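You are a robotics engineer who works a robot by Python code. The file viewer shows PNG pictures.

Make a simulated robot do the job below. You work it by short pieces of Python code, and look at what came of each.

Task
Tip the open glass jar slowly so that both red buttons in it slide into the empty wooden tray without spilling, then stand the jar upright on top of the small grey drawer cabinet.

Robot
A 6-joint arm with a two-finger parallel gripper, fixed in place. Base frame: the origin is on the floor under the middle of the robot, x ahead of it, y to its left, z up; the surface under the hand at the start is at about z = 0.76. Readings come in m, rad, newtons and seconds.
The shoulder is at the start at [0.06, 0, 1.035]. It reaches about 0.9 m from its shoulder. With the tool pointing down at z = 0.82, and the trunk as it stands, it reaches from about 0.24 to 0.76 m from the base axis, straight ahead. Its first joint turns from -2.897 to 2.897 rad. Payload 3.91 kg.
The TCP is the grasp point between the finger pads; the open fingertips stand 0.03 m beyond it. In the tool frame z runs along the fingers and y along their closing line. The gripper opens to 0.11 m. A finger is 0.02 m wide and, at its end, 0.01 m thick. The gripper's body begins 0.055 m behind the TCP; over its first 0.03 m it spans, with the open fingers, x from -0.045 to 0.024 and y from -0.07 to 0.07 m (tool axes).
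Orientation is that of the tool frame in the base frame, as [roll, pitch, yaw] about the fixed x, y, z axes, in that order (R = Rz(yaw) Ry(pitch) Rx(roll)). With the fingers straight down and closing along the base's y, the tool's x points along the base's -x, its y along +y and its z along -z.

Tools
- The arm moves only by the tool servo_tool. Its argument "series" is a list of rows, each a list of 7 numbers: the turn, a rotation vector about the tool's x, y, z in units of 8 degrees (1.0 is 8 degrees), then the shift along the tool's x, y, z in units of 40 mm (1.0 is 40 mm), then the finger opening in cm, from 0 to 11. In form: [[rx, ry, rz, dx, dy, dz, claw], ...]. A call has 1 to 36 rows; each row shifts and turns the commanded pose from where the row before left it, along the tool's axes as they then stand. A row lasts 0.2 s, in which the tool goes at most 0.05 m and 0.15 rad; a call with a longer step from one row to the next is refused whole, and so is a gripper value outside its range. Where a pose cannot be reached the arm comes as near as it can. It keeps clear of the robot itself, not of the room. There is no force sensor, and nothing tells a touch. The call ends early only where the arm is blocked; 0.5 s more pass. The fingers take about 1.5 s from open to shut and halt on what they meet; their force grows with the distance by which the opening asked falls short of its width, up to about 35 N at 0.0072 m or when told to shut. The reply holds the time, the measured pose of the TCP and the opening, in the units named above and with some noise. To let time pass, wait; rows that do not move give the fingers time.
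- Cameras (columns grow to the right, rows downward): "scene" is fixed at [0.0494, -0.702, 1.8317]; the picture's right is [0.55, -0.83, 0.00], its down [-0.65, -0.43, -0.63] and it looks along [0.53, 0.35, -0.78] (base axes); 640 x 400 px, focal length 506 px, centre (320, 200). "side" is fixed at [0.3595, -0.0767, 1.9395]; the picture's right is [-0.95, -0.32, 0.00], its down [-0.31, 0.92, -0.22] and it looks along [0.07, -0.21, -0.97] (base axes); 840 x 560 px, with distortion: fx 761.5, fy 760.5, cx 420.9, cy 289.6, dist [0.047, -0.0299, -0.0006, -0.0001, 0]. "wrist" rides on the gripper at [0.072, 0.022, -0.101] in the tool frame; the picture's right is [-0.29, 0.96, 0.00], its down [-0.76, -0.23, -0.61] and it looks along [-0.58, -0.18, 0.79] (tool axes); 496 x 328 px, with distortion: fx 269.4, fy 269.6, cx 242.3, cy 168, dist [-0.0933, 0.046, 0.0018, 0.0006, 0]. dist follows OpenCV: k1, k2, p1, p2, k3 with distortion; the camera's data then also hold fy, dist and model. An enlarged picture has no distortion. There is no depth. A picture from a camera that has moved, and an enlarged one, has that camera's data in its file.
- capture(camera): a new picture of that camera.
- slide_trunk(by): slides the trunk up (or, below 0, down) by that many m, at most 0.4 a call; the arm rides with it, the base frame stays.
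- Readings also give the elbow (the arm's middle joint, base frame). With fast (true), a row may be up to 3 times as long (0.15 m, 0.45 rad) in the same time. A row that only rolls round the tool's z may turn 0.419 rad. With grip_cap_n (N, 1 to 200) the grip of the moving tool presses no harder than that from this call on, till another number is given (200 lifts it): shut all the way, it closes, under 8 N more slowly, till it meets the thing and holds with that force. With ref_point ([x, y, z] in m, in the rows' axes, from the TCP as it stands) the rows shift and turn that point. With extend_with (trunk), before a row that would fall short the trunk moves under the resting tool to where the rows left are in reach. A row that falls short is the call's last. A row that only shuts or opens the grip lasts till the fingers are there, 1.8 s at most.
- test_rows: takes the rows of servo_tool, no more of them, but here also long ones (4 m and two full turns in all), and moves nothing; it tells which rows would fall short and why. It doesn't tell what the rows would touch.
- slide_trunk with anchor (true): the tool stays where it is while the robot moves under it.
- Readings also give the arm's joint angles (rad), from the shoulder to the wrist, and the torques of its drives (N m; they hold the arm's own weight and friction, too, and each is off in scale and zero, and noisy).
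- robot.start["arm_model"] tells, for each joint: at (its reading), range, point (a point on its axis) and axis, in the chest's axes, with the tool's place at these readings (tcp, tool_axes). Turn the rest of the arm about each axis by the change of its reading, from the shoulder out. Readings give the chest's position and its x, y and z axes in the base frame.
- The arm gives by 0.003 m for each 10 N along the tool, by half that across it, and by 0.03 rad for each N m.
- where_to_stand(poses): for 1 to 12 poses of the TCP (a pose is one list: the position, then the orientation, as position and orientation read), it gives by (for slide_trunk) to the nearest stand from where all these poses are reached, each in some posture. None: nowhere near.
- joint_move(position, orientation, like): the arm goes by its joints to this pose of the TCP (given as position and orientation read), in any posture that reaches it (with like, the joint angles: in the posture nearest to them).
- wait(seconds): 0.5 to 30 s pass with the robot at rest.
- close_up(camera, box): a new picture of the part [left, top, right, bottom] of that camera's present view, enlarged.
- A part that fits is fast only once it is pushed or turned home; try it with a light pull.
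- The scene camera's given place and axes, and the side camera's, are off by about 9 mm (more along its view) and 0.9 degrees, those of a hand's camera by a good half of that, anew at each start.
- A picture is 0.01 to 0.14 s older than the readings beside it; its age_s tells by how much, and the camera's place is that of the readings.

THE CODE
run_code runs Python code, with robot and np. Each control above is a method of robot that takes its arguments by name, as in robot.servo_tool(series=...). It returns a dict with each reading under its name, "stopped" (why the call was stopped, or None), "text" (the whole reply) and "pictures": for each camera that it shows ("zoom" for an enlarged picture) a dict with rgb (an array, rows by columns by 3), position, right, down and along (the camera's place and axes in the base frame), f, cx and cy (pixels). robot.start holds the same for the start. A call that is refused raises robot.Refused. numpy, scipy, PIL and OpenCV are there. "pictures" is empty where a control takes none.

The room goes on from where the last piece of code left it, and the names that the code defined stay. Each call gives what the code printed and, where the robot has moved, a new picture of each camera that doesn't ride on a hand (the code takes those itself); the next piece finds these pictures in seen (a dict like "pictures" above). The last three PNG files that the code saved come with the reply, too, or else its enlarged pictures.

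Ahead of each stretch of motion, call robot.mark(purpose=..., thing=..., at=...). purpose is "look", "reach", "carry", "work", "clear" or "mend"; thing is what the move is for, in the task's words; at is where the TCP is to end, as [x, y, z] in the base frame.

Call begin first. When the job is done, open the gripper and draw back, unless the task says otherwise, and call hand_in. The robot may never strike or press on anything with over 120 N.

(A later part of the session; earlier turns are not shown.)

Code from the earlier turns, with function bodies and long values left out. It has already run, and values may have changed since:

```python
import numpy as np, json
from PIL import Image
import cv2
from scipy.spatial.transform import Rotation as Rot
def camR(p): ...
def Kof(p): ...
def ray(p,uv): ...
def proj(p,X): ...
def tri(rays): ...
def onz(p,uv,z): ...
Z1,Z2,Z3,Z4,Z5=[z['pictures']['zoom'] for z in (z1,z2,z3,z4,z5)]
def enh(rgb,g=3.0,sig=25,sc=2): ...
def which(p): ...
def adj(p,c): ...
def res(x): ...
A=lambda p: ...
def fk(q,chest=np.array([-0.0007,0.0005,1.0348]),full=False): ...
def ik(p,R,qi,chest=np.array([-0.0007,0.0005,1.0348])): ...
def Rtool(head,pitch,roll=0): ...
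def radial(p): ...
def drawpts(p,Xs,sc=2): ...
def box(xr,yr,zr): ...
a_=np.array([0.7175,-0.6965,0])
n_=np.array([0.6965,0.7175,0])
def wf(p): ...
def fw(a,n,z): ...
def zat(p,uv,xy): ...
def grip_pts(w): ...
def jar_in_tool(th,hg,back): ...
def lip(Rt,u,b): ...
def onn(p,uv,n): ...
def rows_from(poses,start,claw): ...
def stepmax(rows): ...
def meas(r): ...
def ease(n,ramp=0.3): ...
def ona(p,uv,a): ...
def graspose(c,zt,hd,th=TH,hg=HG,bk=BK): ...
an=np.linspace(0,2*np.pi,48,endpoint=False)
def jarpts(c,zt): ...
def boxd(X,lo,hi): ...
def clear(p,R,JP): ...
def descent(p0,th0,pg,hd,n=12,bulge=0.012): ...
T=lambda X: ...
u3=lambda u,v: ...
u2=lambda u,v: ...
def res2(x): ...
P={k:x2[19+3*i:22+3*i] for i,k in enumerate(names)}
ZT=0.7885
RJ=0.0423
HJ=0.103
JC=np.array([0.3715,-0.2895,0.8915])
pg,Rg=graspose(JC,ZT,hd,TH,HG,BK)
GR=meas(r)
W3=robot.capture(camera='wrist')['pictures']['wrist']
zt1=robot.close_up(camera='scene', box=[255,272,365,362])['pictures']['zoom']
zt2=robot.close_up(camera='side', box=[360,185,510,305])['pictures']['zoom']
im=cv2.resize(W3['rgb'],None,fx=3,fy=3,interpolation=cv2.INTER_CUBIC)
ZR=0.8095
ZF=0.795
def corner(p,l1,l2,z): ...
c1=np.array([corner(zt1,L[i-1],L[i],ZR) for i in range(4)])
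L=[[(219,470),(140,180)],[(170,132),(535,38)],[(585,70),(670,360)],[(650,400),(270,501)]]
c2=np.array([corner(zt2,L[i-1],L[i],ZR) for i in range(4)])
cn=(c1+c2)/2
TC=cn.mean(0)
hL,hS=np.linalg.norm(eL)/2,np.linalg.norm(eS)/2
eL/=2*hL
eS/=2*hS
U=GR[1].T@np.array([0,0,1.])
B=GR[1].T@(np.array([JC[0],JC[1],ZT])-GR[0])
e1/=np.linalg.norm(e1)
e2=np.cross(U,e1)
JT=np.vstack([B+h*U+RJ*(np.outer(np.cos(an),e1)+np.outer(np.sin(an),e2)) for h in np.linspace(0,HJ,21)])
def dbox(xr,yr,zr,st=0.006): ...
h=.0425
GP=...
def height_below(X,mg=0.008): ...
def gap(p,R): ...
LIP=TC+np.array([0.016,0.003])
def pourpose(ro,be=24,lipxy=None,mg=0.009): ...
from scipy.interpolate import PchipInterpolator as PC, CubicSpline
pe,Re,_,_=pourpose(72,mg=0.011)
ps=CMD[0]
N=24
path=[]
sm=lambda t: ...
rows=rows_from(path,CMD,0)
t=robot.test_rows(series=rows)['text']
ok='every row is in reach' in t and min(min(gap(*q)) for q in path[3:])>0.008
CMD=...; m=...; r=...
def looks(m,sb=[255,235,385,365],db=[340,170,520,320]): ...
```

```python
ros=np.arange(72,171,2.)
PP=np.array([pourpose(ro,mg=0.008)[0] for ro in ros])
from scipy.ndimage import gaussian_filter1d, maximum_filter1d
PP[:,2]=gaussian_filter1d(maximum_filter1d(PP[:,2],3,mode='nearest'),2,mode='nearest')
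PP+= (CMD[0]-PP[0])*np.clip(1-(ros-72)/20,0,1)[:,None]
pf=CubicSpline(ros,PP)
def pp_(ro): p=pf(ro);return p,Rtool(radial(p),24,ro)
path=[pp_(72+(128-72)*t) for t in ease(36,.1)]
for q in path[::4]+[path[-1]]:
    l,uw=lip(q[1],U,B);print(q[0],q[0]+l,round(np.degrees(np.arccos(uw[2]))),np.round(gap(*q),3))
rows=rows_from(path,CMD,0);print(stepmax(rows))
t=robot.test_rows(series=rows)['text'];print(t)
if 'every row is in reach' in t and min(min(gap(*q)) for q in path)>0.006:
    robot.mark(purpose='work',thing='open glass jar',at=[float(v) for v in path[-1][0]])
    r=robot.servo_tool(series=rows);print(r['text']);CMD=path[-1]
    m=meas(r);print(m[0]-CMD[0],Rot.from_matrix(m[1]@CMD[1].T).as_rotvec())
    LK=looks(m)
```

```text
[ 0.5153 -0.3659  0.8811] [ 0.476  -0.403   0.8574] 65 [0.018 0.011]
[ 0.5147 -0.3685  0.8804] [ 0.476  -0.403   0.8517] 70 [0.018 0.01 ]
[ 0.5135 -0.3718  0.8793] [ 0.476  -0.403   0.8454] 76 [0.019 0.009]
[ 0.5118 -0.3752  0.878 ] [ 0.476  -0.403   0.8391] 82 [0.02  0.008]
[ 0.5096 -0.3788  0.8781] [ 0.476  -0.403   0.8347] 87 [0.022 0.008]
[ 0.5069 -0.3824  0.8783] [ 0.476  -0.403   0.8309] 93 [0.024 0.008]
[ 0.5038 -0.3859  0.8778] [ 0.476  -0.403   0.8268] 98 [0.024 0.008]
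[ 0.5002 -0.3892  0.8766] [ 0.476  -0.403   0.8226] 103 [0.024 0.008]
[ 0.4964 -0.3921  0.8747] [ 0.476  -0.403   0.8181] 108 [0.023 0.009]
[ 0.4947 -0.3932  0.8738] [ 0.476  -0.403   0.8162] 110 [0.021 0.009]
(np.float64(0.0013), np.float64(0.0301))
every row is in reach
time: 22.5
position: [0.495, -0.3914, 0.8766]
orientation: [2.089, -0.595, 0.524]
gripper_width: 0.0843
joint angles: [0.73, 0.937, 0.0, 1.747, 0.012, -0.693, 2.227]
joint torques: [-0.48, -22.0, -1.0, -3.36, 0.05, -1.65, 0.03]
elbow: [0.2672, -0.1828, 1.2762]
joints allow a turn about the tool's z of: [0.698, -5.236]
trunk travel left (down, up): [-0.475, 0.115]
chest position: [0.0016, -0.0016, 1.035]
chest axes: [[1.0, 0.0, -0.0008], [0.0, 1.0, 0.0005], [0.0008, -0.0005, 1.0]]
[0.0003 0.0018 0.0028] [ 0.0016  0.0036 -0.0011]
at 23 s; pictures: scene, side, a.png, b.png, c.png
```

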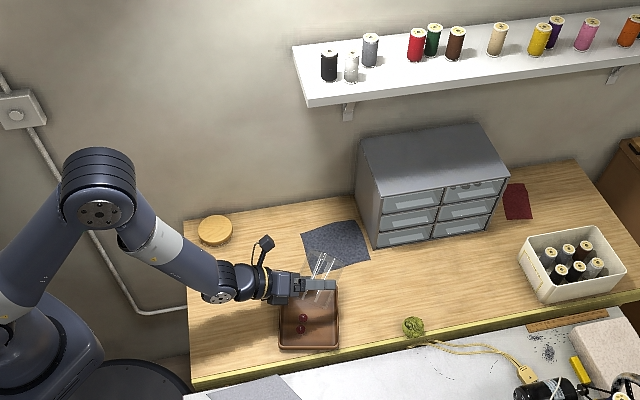

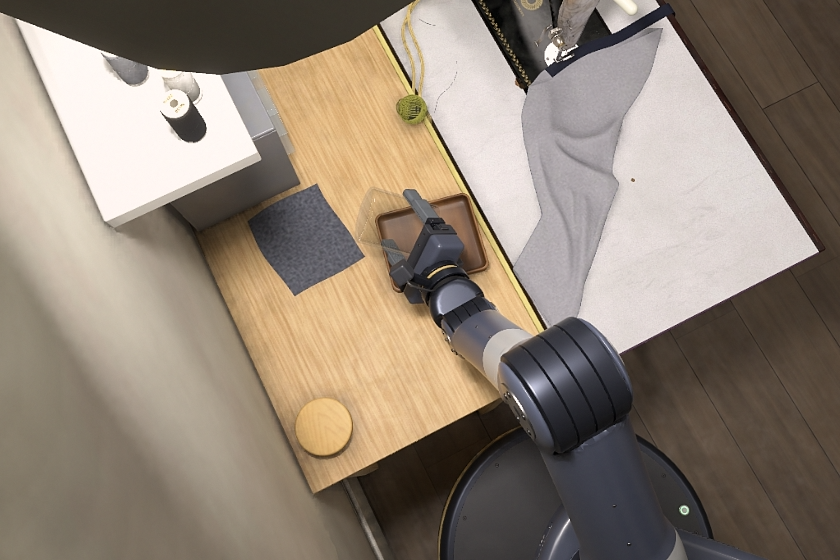

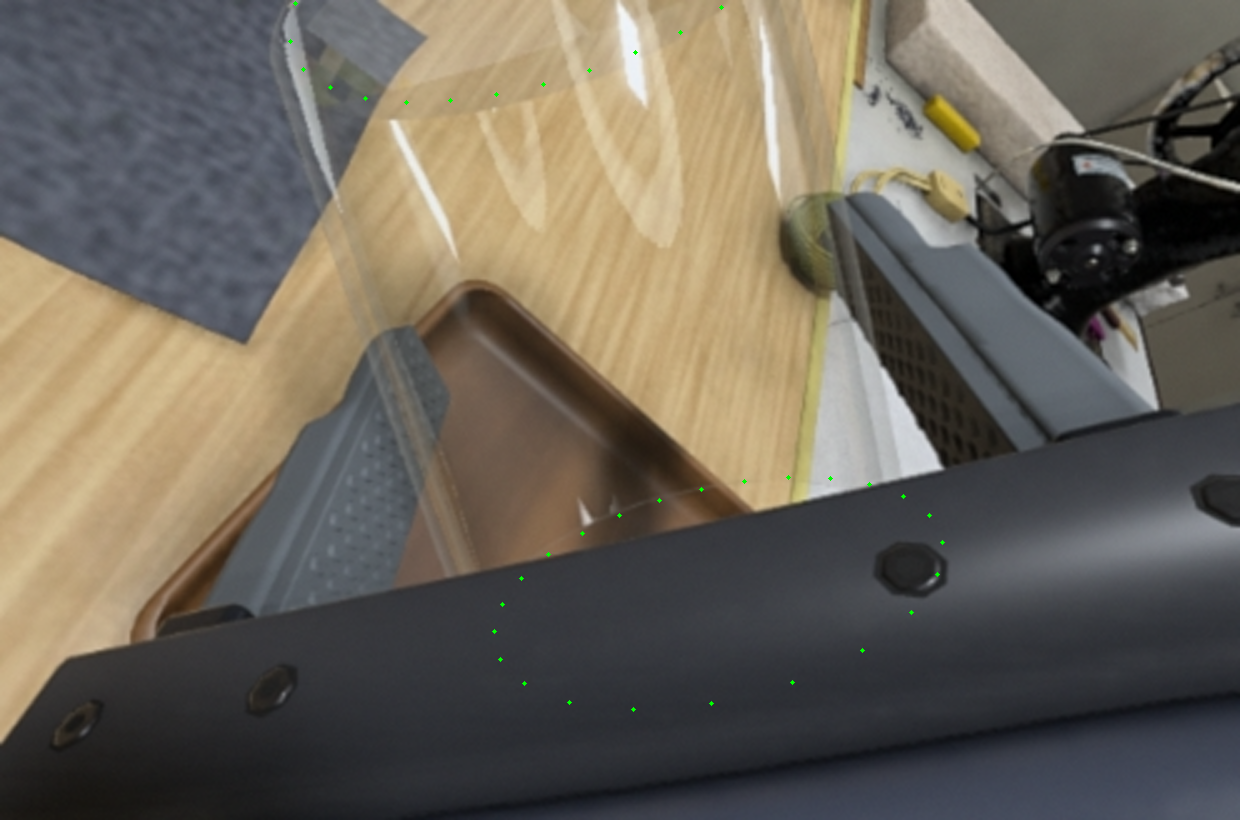

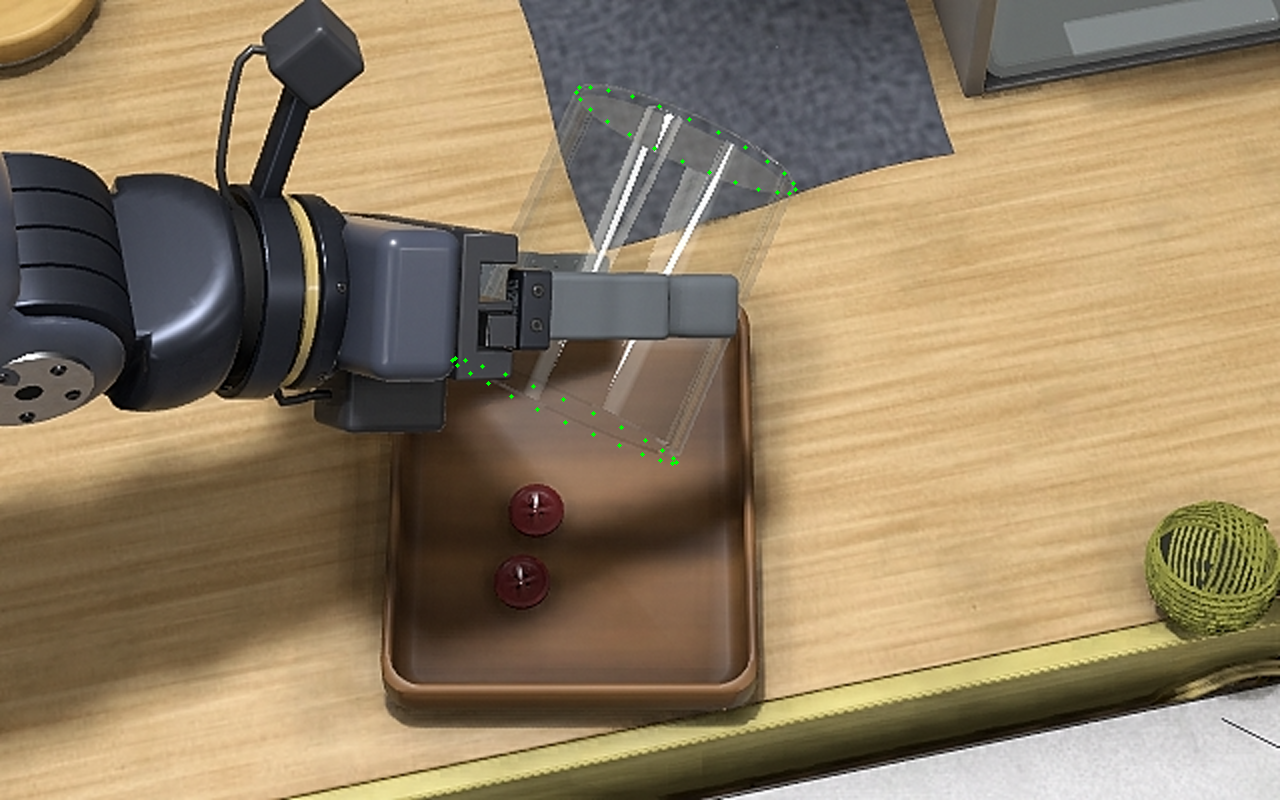

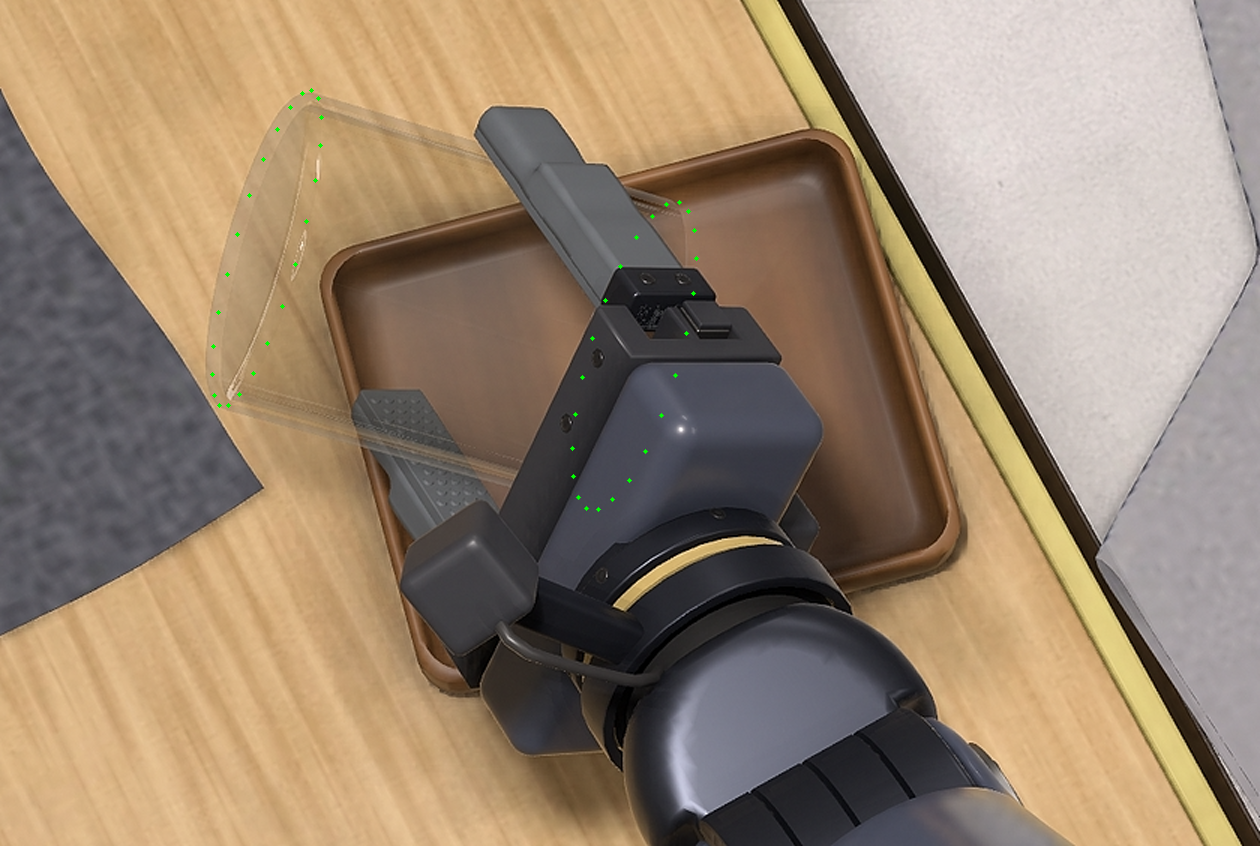

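```python
ZC=0.9935
tgt=fw(0.876,0.245,0)
hdp=radial(tgt)
Rp=Rtool(hdp,24);pplace=np.array([tgt[0],tgt[1],ZC])-Rp@B
print('place',pplace,'jar axis',Rp@U, 'by cmd',pg[2]+ZC-ZT)
ph=pplace+[0,0,0.012]
ps=CMD[0];N=36;path=[];q=np.array(r['joint angles'])
def dist_box(X,lo,hi): return boxd(np.c_[X@a_,X@n_,X[:,2]],lo,hi)
CAB=((0.800,0.155,0.78),(1.11,0.35,ZC));SHELF=((0.65,0.2,1.24),(1.5,0.37,1.27));BRK=((0.755,0.31,1.05),(0.79,0.37,1.24))
def report(p,R,q):
    X=np.vstack([JT,GP])@R.T+p;J=fk(q,full=True)[2]
    fa=np.array([J[4]+(J[5]-J[4])*u for u in np.linspace(0,1,12)])
    return dict(tray=round(min(gap(p,R)),3),cab=round(dist_box(X,*CAB),3),shelf=round(min(dist_box(X,*SHELF),dist_box(fa,*SHELF)-0.05),3),brk=round(dist_box(X,*BRK),3))
for i in range(1,N+1):
    t=i/N
    xy=ps[:2]+(ph[:2]-ps[:2])*sm((t-.12)/.88)
    z=ps[2]+(ph[2]+0.012-ps[2])*sm(t/.62)-0.012*sm((t-.78)/.22)
    ro=128*(1-sm(t/.72))
    p=np.r_[xy,z];R=Rtool(radial(p),24,ro);path.append((p,R))
    q,e=ik(p,R,q)
    print(i,wf(p),round(ro),q[[1,3,4,5,6]].round(2),{k:float(v) for k,v in report(p,R,q).items()})
rows=rows_from(path,CMD,0);print(stepmax(rows))
print(robot.test_rows(series=rows)['text'])
```

```text
place [ 0.791  -0.4308  1.0579] jar axis [-0.0047 -0.0003  1.    ] by cmd 1.0571606297876823
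1 [0.6288 0.0624 0.875 ] 127 [ 0.94  1.74  0.   -0.69  2.22] {'tray': 0.01, 'cab': 0.114, 'shelf': 0.258, 'brk': 0.258}
2 [0.6288 0.0624 0.8785] 126 [ 0.93  1.74  0.   -0.68  2.2 ] {'tray': 0.013, 'cab': 0.113, 'shelf': 0.256, 'brk': 0.256}
3 [0.6288 0.0624 0.884 ] 123 [ 0.92  1.74 -0.   -0.67  2.15] {'tray': 0.017, 'cab': 0.113, 'shelf': 0.252, 'brk': 0.253}
4 [0.6288 0.0624 0.8914] 120 [ 0.9   1.75 -0.   -0.66  2.09] {'tray': 0.027, 'cab': 0.113, 'shelf': 0.247, 'brk': 0.249}
5 [0.6292 0.0627 0.9004] 116 [ 0.88  1.75 -0.   -0.64  2.02] {'tray': 0.034, 'cab': 0.113, 'shelf': 0.242, 'brk': 0.243}
6 [0.6308 0.0639 0.9108] 111 [ 0.85  1.75 -0.   -0.61  1.93] {'tray': 0.045, 'cab': 0.111, 'shelf': 0.237, 'brk': 0.236}
7 [0.6337 0.0661 0.9223] 105 [ 0.83  1.74 -0.   -0.58  1.83] {'tray': 0.055, 'cab': 0.107, 'shelf': 0.231, 'brk': 0.227}
8 [0.6378 0.0691 0.9348] 99 [ 0.8   1.73 -0.   -0.54  1.73] {'tray': 0.066, 'cab': 0.102, 'shelf': 0.226, 'brk': 0.216}
9 [0.6429 0.073  0.948 ] 92 [ 0.77  1.71 -0.   -0.5   1.61] {'tray': 0.079, 'cab': 0.096, 'shelf': 0.222, 'brk': 0.205}
10 [0.6491 0.0777 0.9617] 86 [ 0.75  1.69 -0.   -0.45  1.49] {'tray': 0.091, 'cab': 0.09, 'shelf': 0.218, 'brk': 0.194}
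11 [0.6562 0.083  0.9756] 78 [ 0.73  1.66 -0.   -0.4   1.37] {'tray': 0.105, 'cab': 0.083, 'shelf': 0.203, 'brk': 0.182}
12 [0.6641 0.0889 0.9895] 71 [ 0.72  1.63 -0.   -0.35  1.24] {'tray': 0.12, 'cab': 0.076, 'shelf': 0.189, 'brk': 0.17}
13 [0.6728 0.0954 1.0033] 64 [ 0.71  1.59 -0.   -0.3   1.11] {'tray': 0.135, 'cab': 0.069, 'shelf': 0.174, 'brk': 0.159}
14 [0.6821 0.1024 1.0167] 56 [ 0.7   1.54 -0.   -0.25  0.98] {'tray': 0.15, 'cab': 0.062, 'shelf': 0.156, 'brk': 0.149}
15 [0.692  0.1098 1.0294] 49 [ 0.7   1.5  -0.   -0.2   0.86] {'tray': 0.165, 'cab': 0.054, 'shelf': 0.137, 'brk': 0.139}
16 [0.7023 0.1176 1.0413] 42 [ 0.7   1.45 -0.   -0.16  0.73] {'tray': 0.176, 'cab': 0.045, 'shelf': 0.12, 'brk': 0.13}
17 [0.713  0.1256 1.052 ] 35 [ 0.71  1.39 -0.   -0.11  0.61] {'tray': 0.186, 'cab': 0.036, 'shelf': 0.106, 'brk': 0.122}
18 [0.724  0.1339 1.0615] 29 [ 0.72  1.34 -0.   -0.07  0.5 ] {'tray': 0.197, 'cab': 0.027, 'shelf': 0.095, 'brk': 0.115}
19 [0.7352 0.1423 1.0694] 22 [ 0.74  1.28 -0.01 -0.03  0.41] {'tray': 0.206, 'cab': 0.02, 'shelf': 0.088, 'brk': 0.108}
20 [0.7464 0.1508 1.0756] 17 [0.76 1.22 0.03 0.01 0.27] {'tray': 0.214, 'cab': 0.017, 'shelf': 0.084, 'brk': 0.1}
21 [0.7577 0.1593 1.0798] 12 [0.78 1.16 0.01 0.05 0.2 ] {'tray': 0.22, 'cab': 0.019, 'shelf': 0.078, 'brk': 0.091}
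22 [0.769  0.1677 1.0817] 8 [0.81 1.1  0.   0.07 0.13] {'tray': 0.224, 'cab': 0.021, 'shelf': 0.065, 'brk': 0.083}
23 [0.78   0.176  1.0819] 5 [0.85 1.04 0.   0.1  0.08] {'tray': 0.226, 'cab': 0.022, 'shelf': 0.053, 'brk': 0.076}
24 [0.7908 0.1841 1.0819] 2 [0.88 0.98 0.   0.13 0.03] {'tray': 0.228, 'cab': 0.023, 'shelf': 0.042, 'brk': 0.067}
25 [0.8013 0.192  1.0819] 0 [0.91 0.92 0.   0.16 0.01] {'tray': 0.229, 'cab': 0.024, 'shelf': 0.033, 'brk': 0.06}
26 [0.8113 0.1995 1.0819] 0 [ 0.95  0.86  0.    0.19 -0.  ] {'tray': 0.229, 'cab': 0.024, 'shelf': 0.027, 'brk': 0.054}
27 [0.8208 0.2066 1.0819] 0 [ 0.98  0.79  0.    0.22 -0.  ] {'tray': 0.229, 'cab': 0.024, 'shelf': 0.025, 'brk': 0.049}
28 [0.8297 0.2133 1.0819] 0 [ 1.01  0.73  0.    0.24 -0.  ] {'tray': 0.229, 'cab': 0.024, 'shelf': 0.023, 'brk': 0.044}
29 [0.8378 0.2194 1.0814] 0 [ 1.05  0.67  0.    0.27 -0.  ] {'tray': 0.228, 'cab': 0.023, 'shelf': 0.022, 'brk': 0.039}
30 [0.8452 0.225  1.0801] 0 [ 1.08  0.61  0.    0.3  -0.  ] {'tray': 0.227, 'cab': 0.022, 'shelf': 0.022, 'brk': 0.034}
31 [0.8517 0.2298 1.0782] 0 [ 1.11  0.56  0.    0.32 -0.  ] {'tray': 0.225, 'cab': 0.02, 'shelf': 0.024, 'brk': 0.03}
32 [0.8572 0.234  1.076 ] 0 [ 1.14  0.51  0.    0.34 -0.  ] {'tray': 0.223, 'cab': 0.018, 'shelf': 0.026, 'brk': 0.027}
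33 [0.8616 0.2373 1.0737] 0 [ 1.16  0.47  0.    0.36 -0.  ] {'tray': 0.221, 'cab': 0.016, 'shelf': 0.028, 'brk': 0.025}
34 [0.8649 0.2398 1.0718] 0 [ 1.18  0.44  0.    0.37 -0.  ] {'tray': 0.219, 'cab': 0.014, 'shelf': 0.03, 'brk': 0.024}
35 [0.867  0.2413 1.0704] 0 [ 1.19  0.42  0.    0.38 -0.  ] {'tray': 0.217, 'cab': 0.012, 'shelf': 0.031, 'brk': 0.023}
36 [0.8677 0.2418 1.0699] 0 [ 1.19  0.42  0.    0.38 -0.  ] {'tray': 0.217, 'cab': 0.012, 'shelf': 0.032, 'brk': 0.023}
(np.float64(0.0177), np.float64(0.1332))
every row is in reach
at 23 s; pictures: scene, side
```

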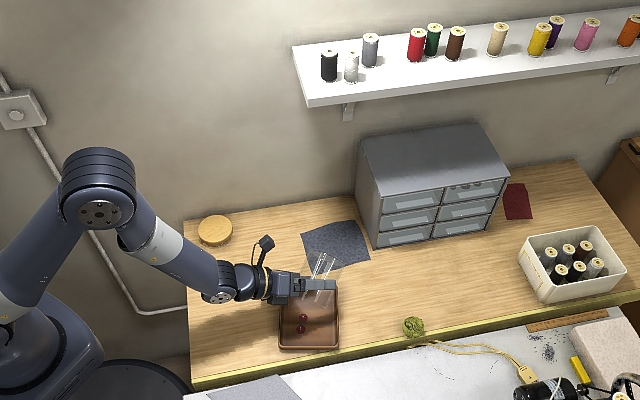

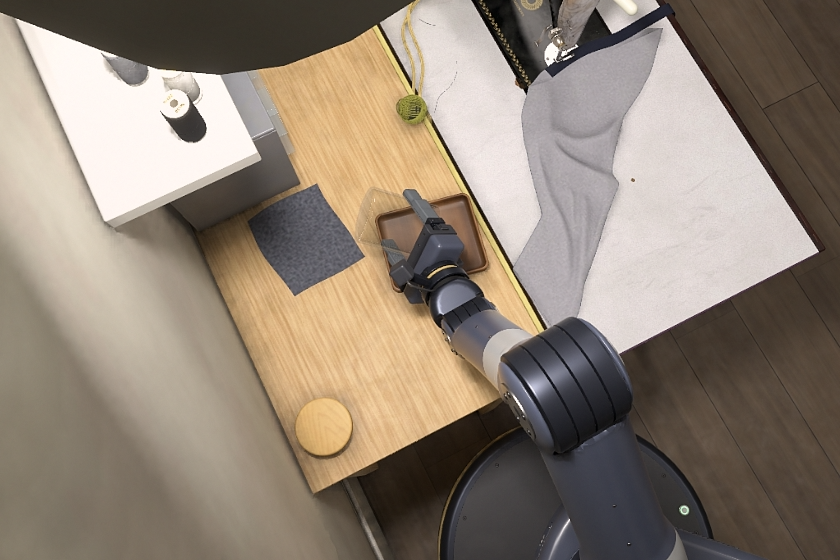

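```python
ph=pplace+[0,0,0.010];path=[];q=np.array(r['joint angles']);rep=[]
for i in range(1,N+1):
    t=i/N
    xy=ps[:2]+(ph[:2]-ps[:2])*sm((t-.13)/.87)
    z=ps[2]+(pplace[2]+0.034-ps[2])*sm(t/.56)-0.024*sm((t-.54)/.46)
    ro=128*(1-sm(t/.68))
    p=np.r_[xy,z];R=Rtool(radial(p),24,ro);path.append((p,R))
    q,e=ik(p,R,q);rep.append(report(p,R,q))
for k in rep[0]: print(k,[float(d[k]) for d in rep[14:]])
rows=rows_from(path,CMD,0);print(stepmax(rows))
t=robot.test_rows(series=rows)['text'];print(t)
if 'every row is in reach' in t and min(d['shelf'] for d in rep)>0.018 and min(d['cab'] for d in rep)>0.009:
    robot.mark(purpose='carry',thing='open glass jar',at=[float(v) for v in pplace])
    r=robot.servo_tool(series=rows);print(r['text']);CMD=path[-1]
    m=meas(r);print(m[0]-CMD[0],Rot.from_matrix(m[1]@CMD[1].T).as_rotvec(),m[1]@U,m[0]+m[1]@B)
    LK=looks(m,sb=[300,80,460,215],db=[180,60,340,220])
```

```text
tray [0.191, 0.202, 0.213, 0.221, 0.228, 0.232, 0.234, 0.235, 0.235, 0.234, 0.232, 0.23, 0.228, 0.226, 0.224, 0.222, 0.22, 0.218, 0.217, 0.216, 0.215, 0.215]
cab [0.059, 0.053, 0.046, 0.041, 0.037, 0.033, 0.032, 0.031, 0.031, 0.029, 0.028, 0.025, 0.023, 0.021, 0.019, 0.017, 0.015, 0.013, 0.012, 0.011, 0.01, 0.01]
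shelf [0.116, 0.1, 0.087, 0.077, 0.072, 0.072, 0.069, 0.064, 0.052, 0.041, 0.032, 0.026, 0.025, 0.025, 0.027, 0.028, 0.029, 0.031, 0.032, 0.033, 0.034, 0.034]
brk [0.139, 0.131, 0.124, 0.118, 0.112, 0.103, 0.094, 0.085, 0.077, 0.068, 0.06, 0.055, 0.05, 0.045, 0.039, 0.034, 0.03, 0.028, 0.025, 0.024, 0.023, 0.023]
(np.float64(0.0187), np.float64(0.1407))
every row is in reach
time: 30.7
position: [0.7902, -0.4286, 1.0682]
orientation: [3.131, 1.151, 2.599]
gripper_width: 0.0843
joint angles: [0.531, 1.173, 0.0, 0.457, -0.005, 0.358, 0.009]
joint torques: [0.02, -30.25, -1.09, -7.8, -0.02, -1.72, -0.04]
elbow: [0.3398, -0.1647, 1.2018]
joints allow a turn about the tool's z of: [2.967, -2.967]
trunk travel left (down, up): [-0.475, 0.115]
chest position: [0.001, -0.0003, 1.0353]
chest axes: [[1.0, 0.0, -0.0014], [0.0, 1.0, 0.0006], [0.0014, -0.0006, 1.0]]
[-0.0008  0.0022  0.0003] [ 0.0042 -0.0014  0.0001] [-0.0062 -0.0045  1.    ] [ 0.7984 -0.4318  1.0038]
at 31 s; pictures: scene, side, a.png, b.png, c.png
```

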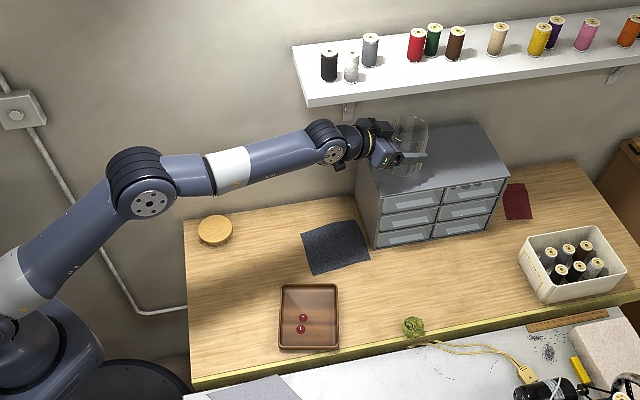

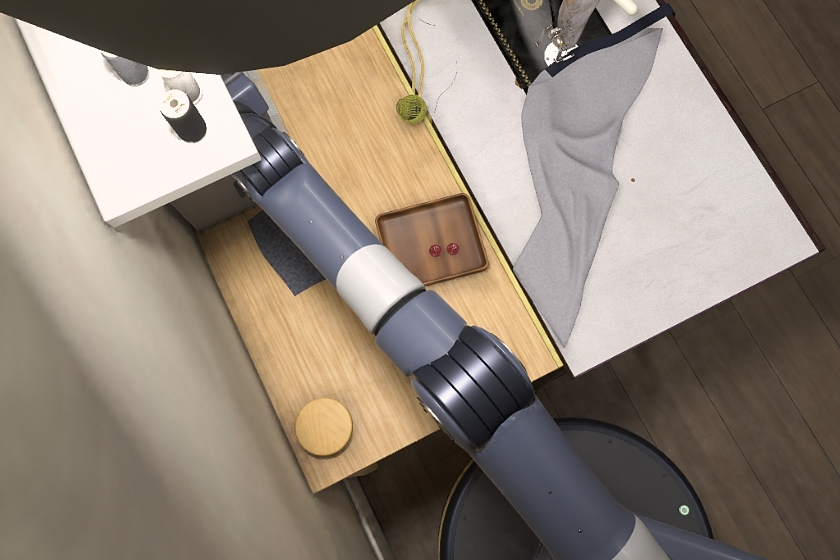

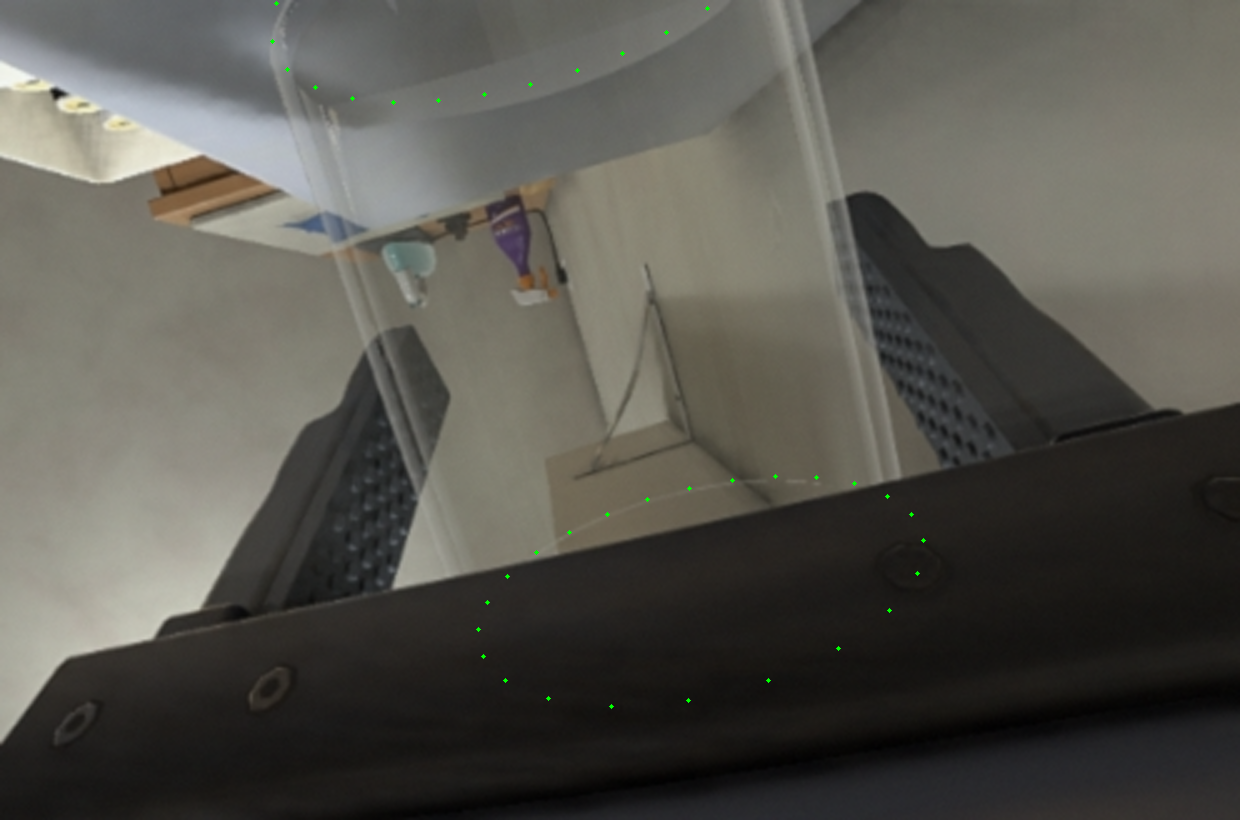

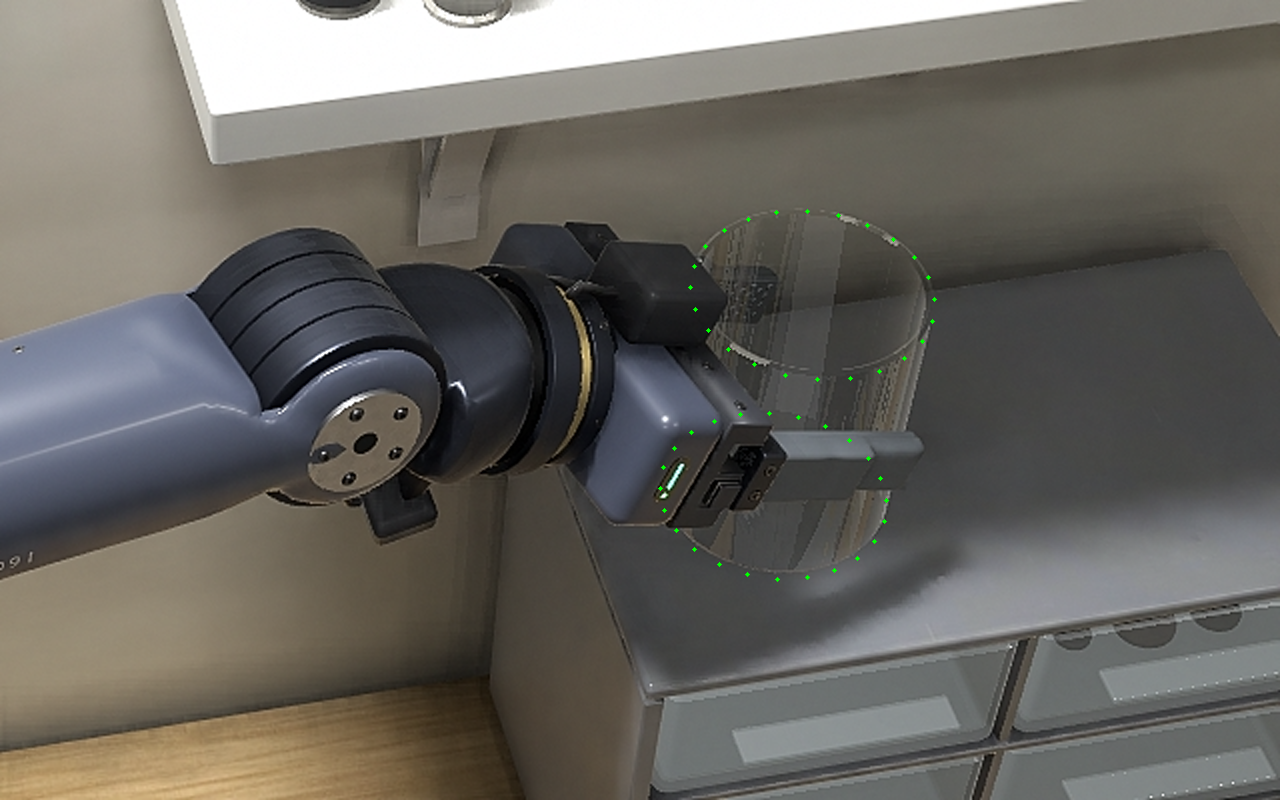

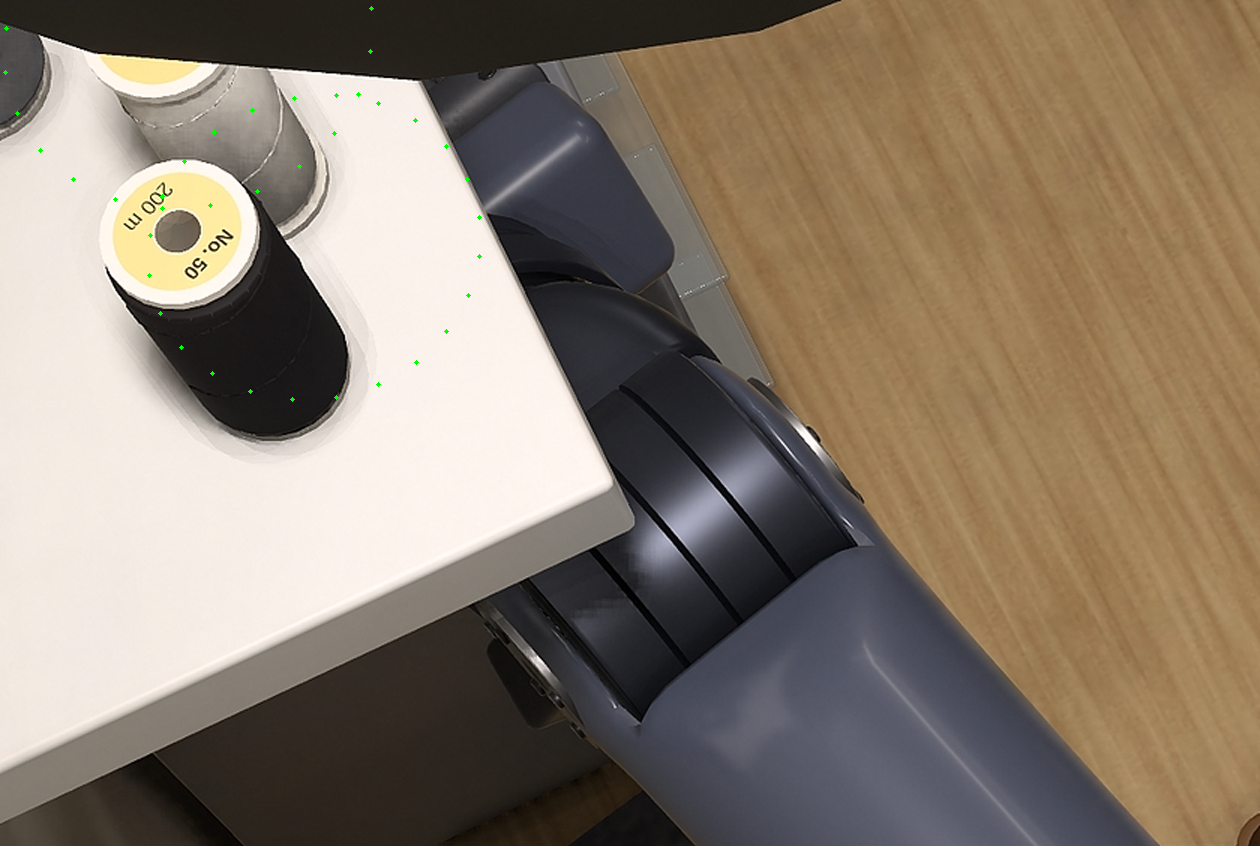

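```python
w=LK[0];u25=lambda u,v:((u+.5)/2.5-.5,(v+.5)/2.5-.5)
print('front edge',[wf(onn(A(w),u25(*uv),0.1705)) for uv in [(0,68),(200,155),(330,210)]])
print('far edge',[wf(ona(A(w),u25(*uv),1.101)) for uv in [(400,222),(550,177),(710,133)]])
print('corner',wf(tri([ray(A(w),u25(712,133)),ray(A(Z3),(441,55))])[0]))
tq0=r['joint torques']
Rfix=Rot.from_rotvec(np.cross(m[1]@U,[0,0,1.])*0.8).as_matrix()
pend=CMD[0]+[0,0,-0.0118]
path=[(CMD[0]+(pend-CMD[0])*t,Rot.from_rotvec(Rot.from_matrix(Rfix).as_rotvec()*min(1,1.5*t)).as_matrix()@CMD[1]) for t in (0.15,0.4,0.62,0.8,0.92,1.0)]
robot.mark(purpose='carry',thing='open glass jar',at=[float(v) for v in pend])
r=robot.servo_tool(series=rows_from(path,CMD,0));print(r['text']);CMD=path[-1]
m=meas(r);print(m[0]-CMD[0],m[1]@U,m[0]+m[1]@B,np.array(r['joint torques'])-tq0)
LK2=looks(m,sb=[365,110,450,195],db=[180,60,340,220])
```

```text
front edge [array([0.8575, 0.1705, 0.9995]), array([0.9129, 0.1705, 0.9997]), array([1.0112, 0.1705, 0.9995])]
far edge [array([1.101, 0.18 , 0.997]), array([1.101 , 0.2574, 0.9964]), array([1.101 , 0.3417, 0.9964])]
corner [1.0995 0.3424 0.997 ]
time: 32.1
position: [0.7901, -0.4288, 1.0625]
orientation: [-3.133, 1.15, 2.612]
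gripper_width: 0.0843
joint angles: [0.531, 1.185, 0.0, 0.454, -0.014, 0.351, 0.014]
joint torques: [-1.76, -21.35, -1.19, -3.98, 0.0, -0.03, 0.0]
elbow: [0.3405, -0.1624, 1.1997]
joints allow a turn about the tool's z of: [2.967, -2.967]
trunk travel left (down, up): [-0.475, 0.115]
chest position: [0.0009, 0.0008, 1.0354]
chest axes: [[1.0, 0.0, -0.0007], [0.0, 1.0, 0.0003], [0.0007, -0.0003, 1.0]]
[-0.0009  0.002   0.0064] [-0.0013  0.0017  1.    ] [ 0.798  -0.4325  0.9981] [-1.78  8.9  -0.1   3.82  0.02  1.69  0.04]
at 32 s; pictures: scene, side, a.png, b.png, c.png
```

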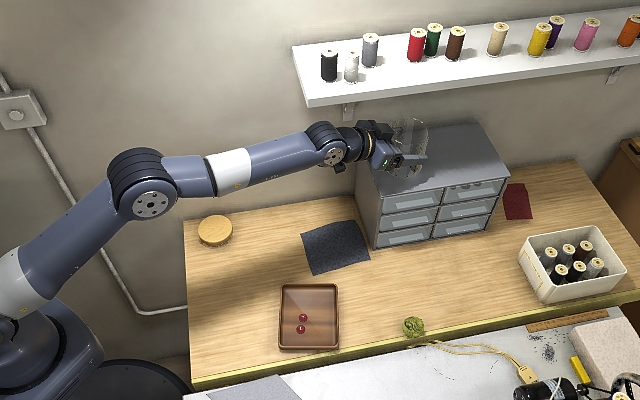

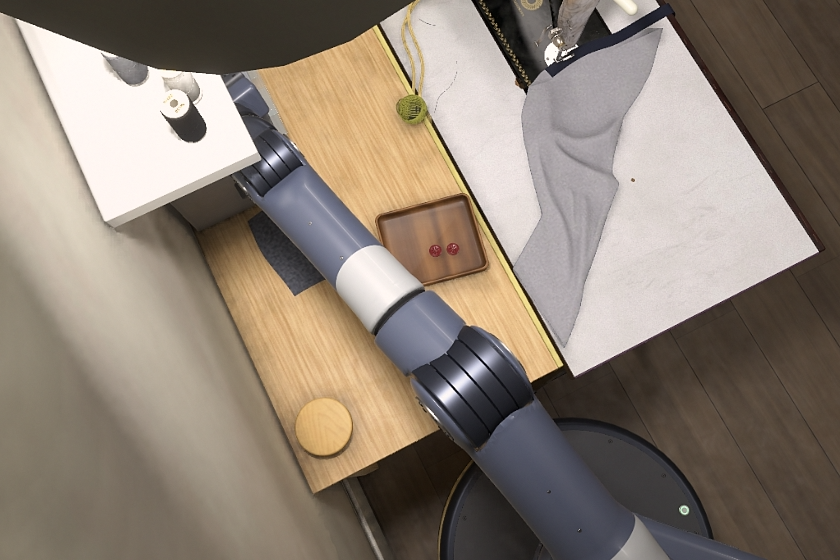

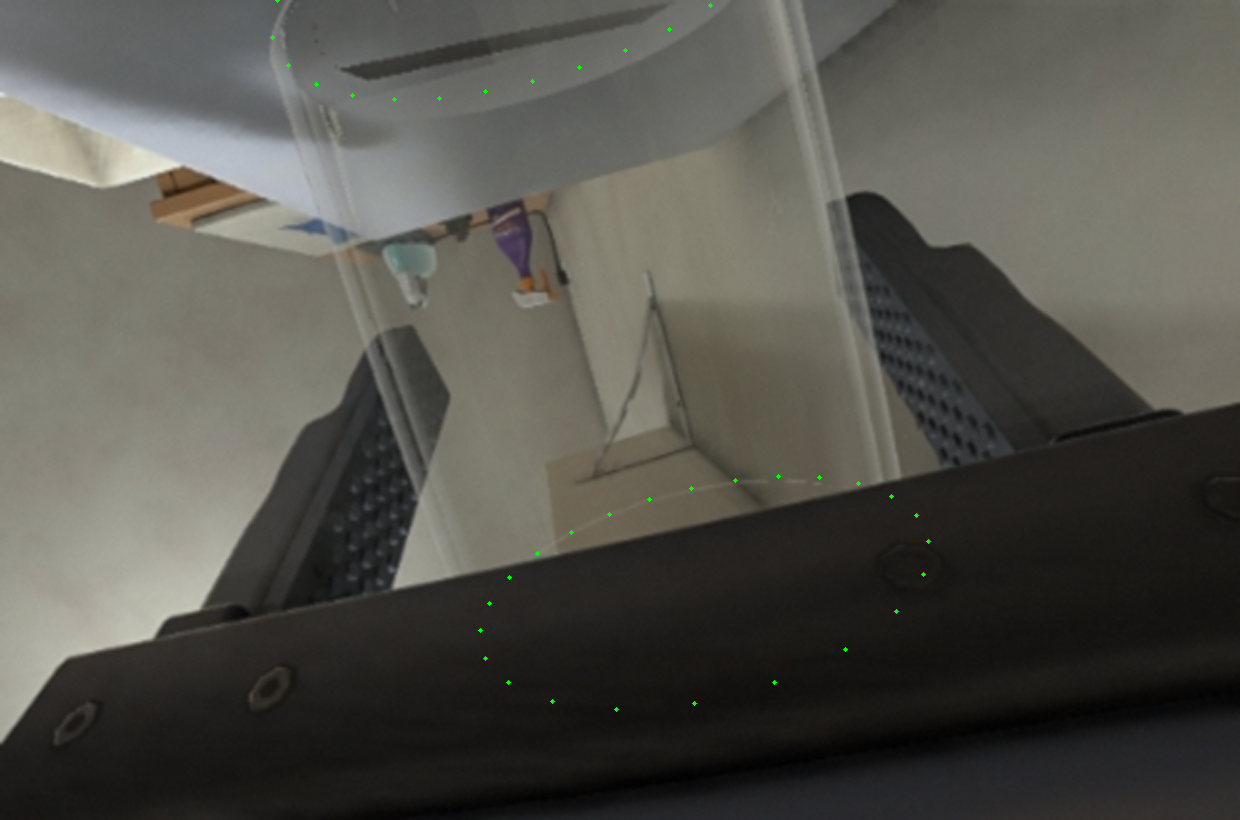

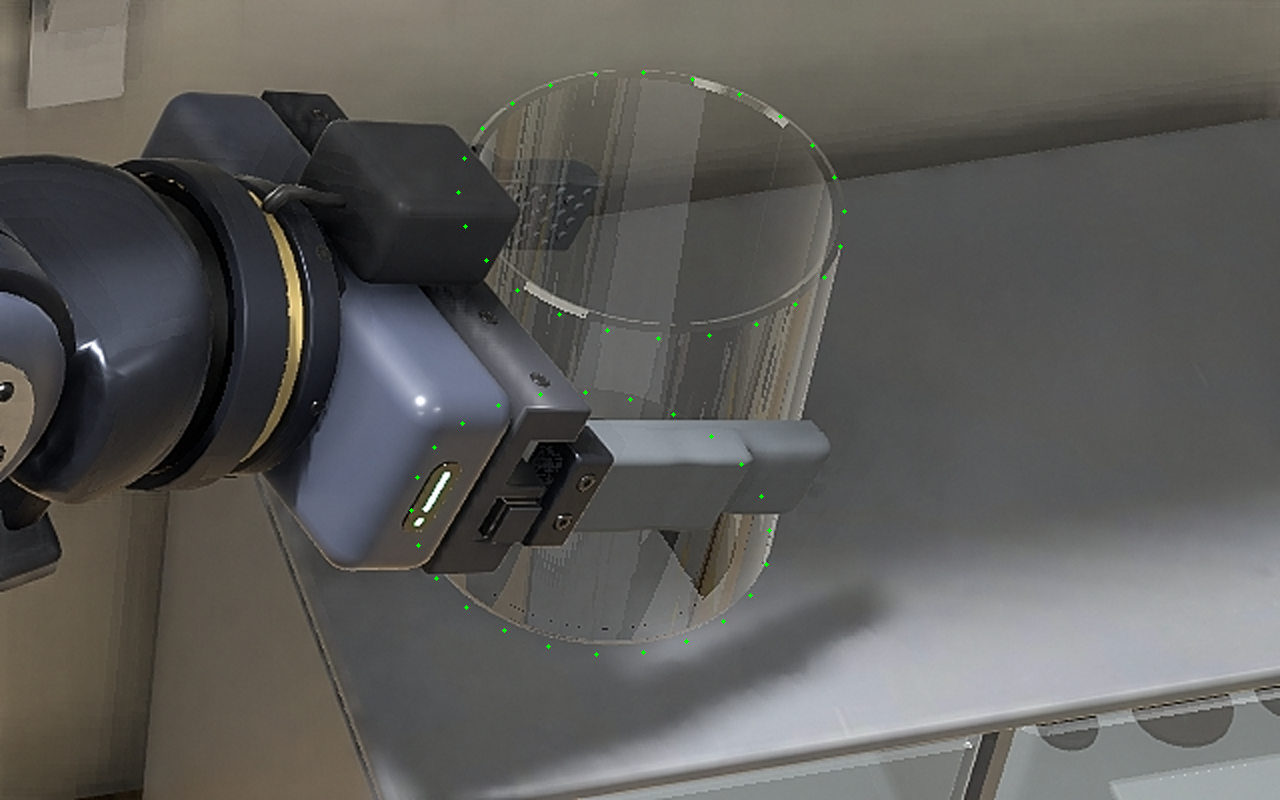

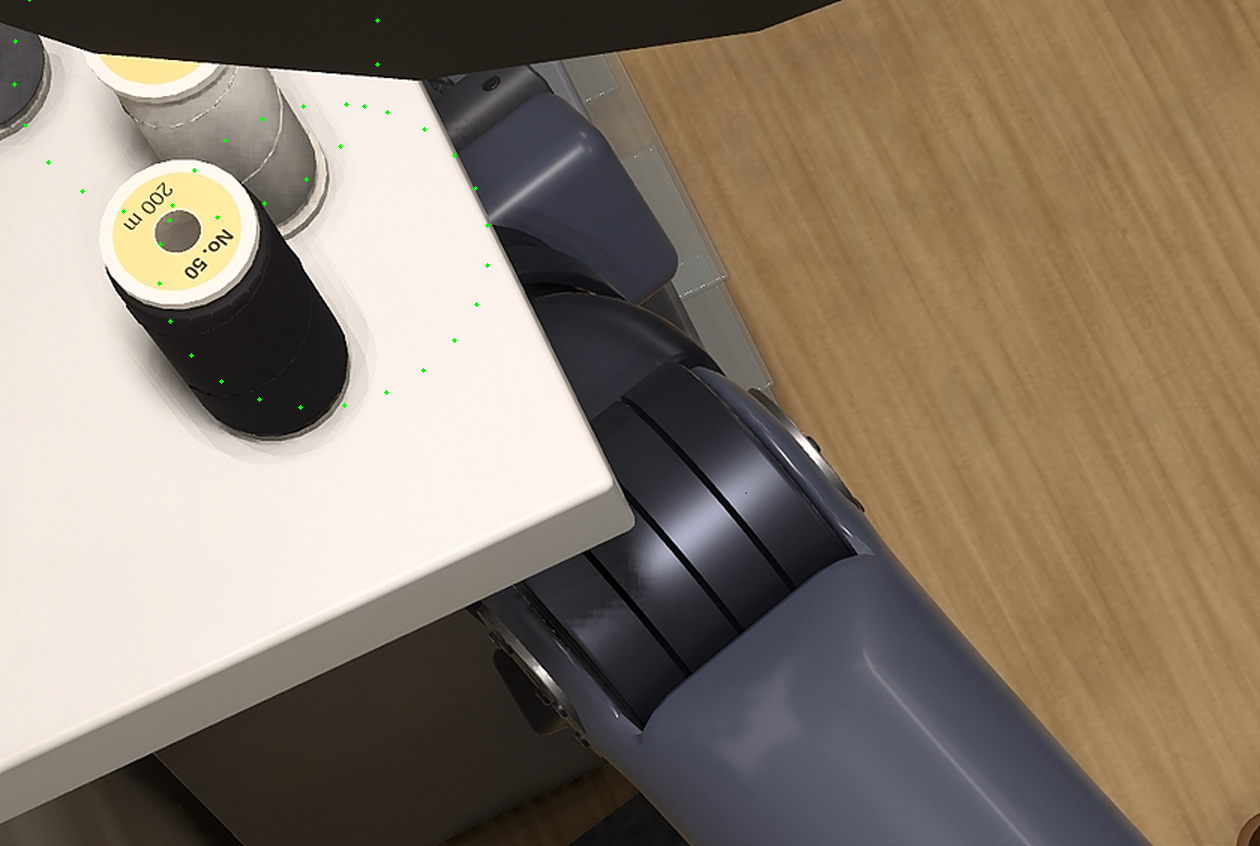

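```python
pr=CMD[0]+[0,0,0.005];Rr=CMD[1]
back=-Rtool(radial(pr),0)[:,2]
pout=pr+0.14*back+[0,0,0.012]
Rout=Rtool(radial(pout),24)
rel=[(pr,Rr)]
ret=[]
for t in ease(14,.35):
    ret.append((pr+(pout-pr)*t,Rot.from_rotvec(Rot.from_matrix(Rout@Rr.T).as_rotvec()*t).as_matrix()@Rr))
q=np.array(r['joint angles'])
for p,R in ret[::3]+[ret[-1]]:
    q,e=ik(p,R,q);print(wf(p),q[[4,5]].round(2),{k:float(v) for k,v in report(p,R,q).items() if k in('shelf','brk')})
rows1=rows_from(rel,CMD,0)+[[0,0,0,0,0,0,11]]
rows2=rows_from(ret,rel[-1],11)
t=robot.test_rows(series=rows1+rows2)['text'];print(t)
if 'every row is in reach' in t:
    robot.mark(purpose='clear',thing='open glass jar',at=[float(v) for v in pout])
    r=robot.servo_tool(series=rows1);CMD=rel[-1];print(r['position'],r['gripper_width'])
    if r['gripper_width']>0.105 and r['stopped'] is None:
        r=robot.servo_tool(series=rows2);CMD=ret[-1];print(r['text'])
    w=robot.capture(camera='wrist')['pictures']['wrist']
    a=robot.close_up(camera='scene', box=[330,95,520,255])['pictures']['zoom'];b=robot.close_up(camera='scene', box=[255,272,365,362])['pictures']['zoom']
    for p,sc,n in((w,2.5,'a'),(a,2,'b'),(b,1.5,'c')): Image.fromarray(cv2.resize(p['rgb'],None,fx=sc,fy=sc,interpolation=cv2.INTER_CUBIC)).save(n+'.png')
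```

```text
[0.8656 0.2413 1.0612] [-0.01  0.35] {'shelf': 0.04, 'brk': 0.022}
[0.8385 0.2348 1.0636] [-0.01  0.25] {'shelf': 0.038, 'brk': 0.024}
[0.7996 0.2254 1.0671] [-0.01  0.14] {'shelf': 0.037, 'brk': 0.026}
[0.7607 0.216  1.0705] [-0.01  0.05] {'shelf': 0.061, 'brk': 0.035}
[0.7337 0.2094 1.0729] [0.1 0. ] {'shelf': 0.075, 'brk': 0.042}
[0.7316 0.2089 1.0731] [-0.12 -0.  ] {'shelf': 0.075, 'brk': 0.043}
every row is in reach
[0.7913, -0.4307, 1.0622] 0.1099
time: 36.8
position: [0.6719, -0.3581, 1.0727]
orientation: [-3.141, 1.148, 2.613]
gripper_width: 0.1099
joint angles: [0.529, 0.749, 0.0, 1.243, -0.154, 0.0, 0.154]
joint torques: [-0.32, -21.14, -1.0, -6.01, 0.02, -1.13, 0.01]
elbow: [0.256, -0.1151, 1.3223]
joints allow a turn about the tool's z of: [5.76, -5.76]
trunk travel left (down, up): [-0.475, 0.115]
chest position: [0.001, 0.0008, 1.0352]
chest axes: [[1.0, 0.0, -0.0009], [0.0, 1.0, 0.0003], [0.0009, -0.0003, 1.0]]
at 37 s; pictures: scene, side, a.png, b.png, c.png
```

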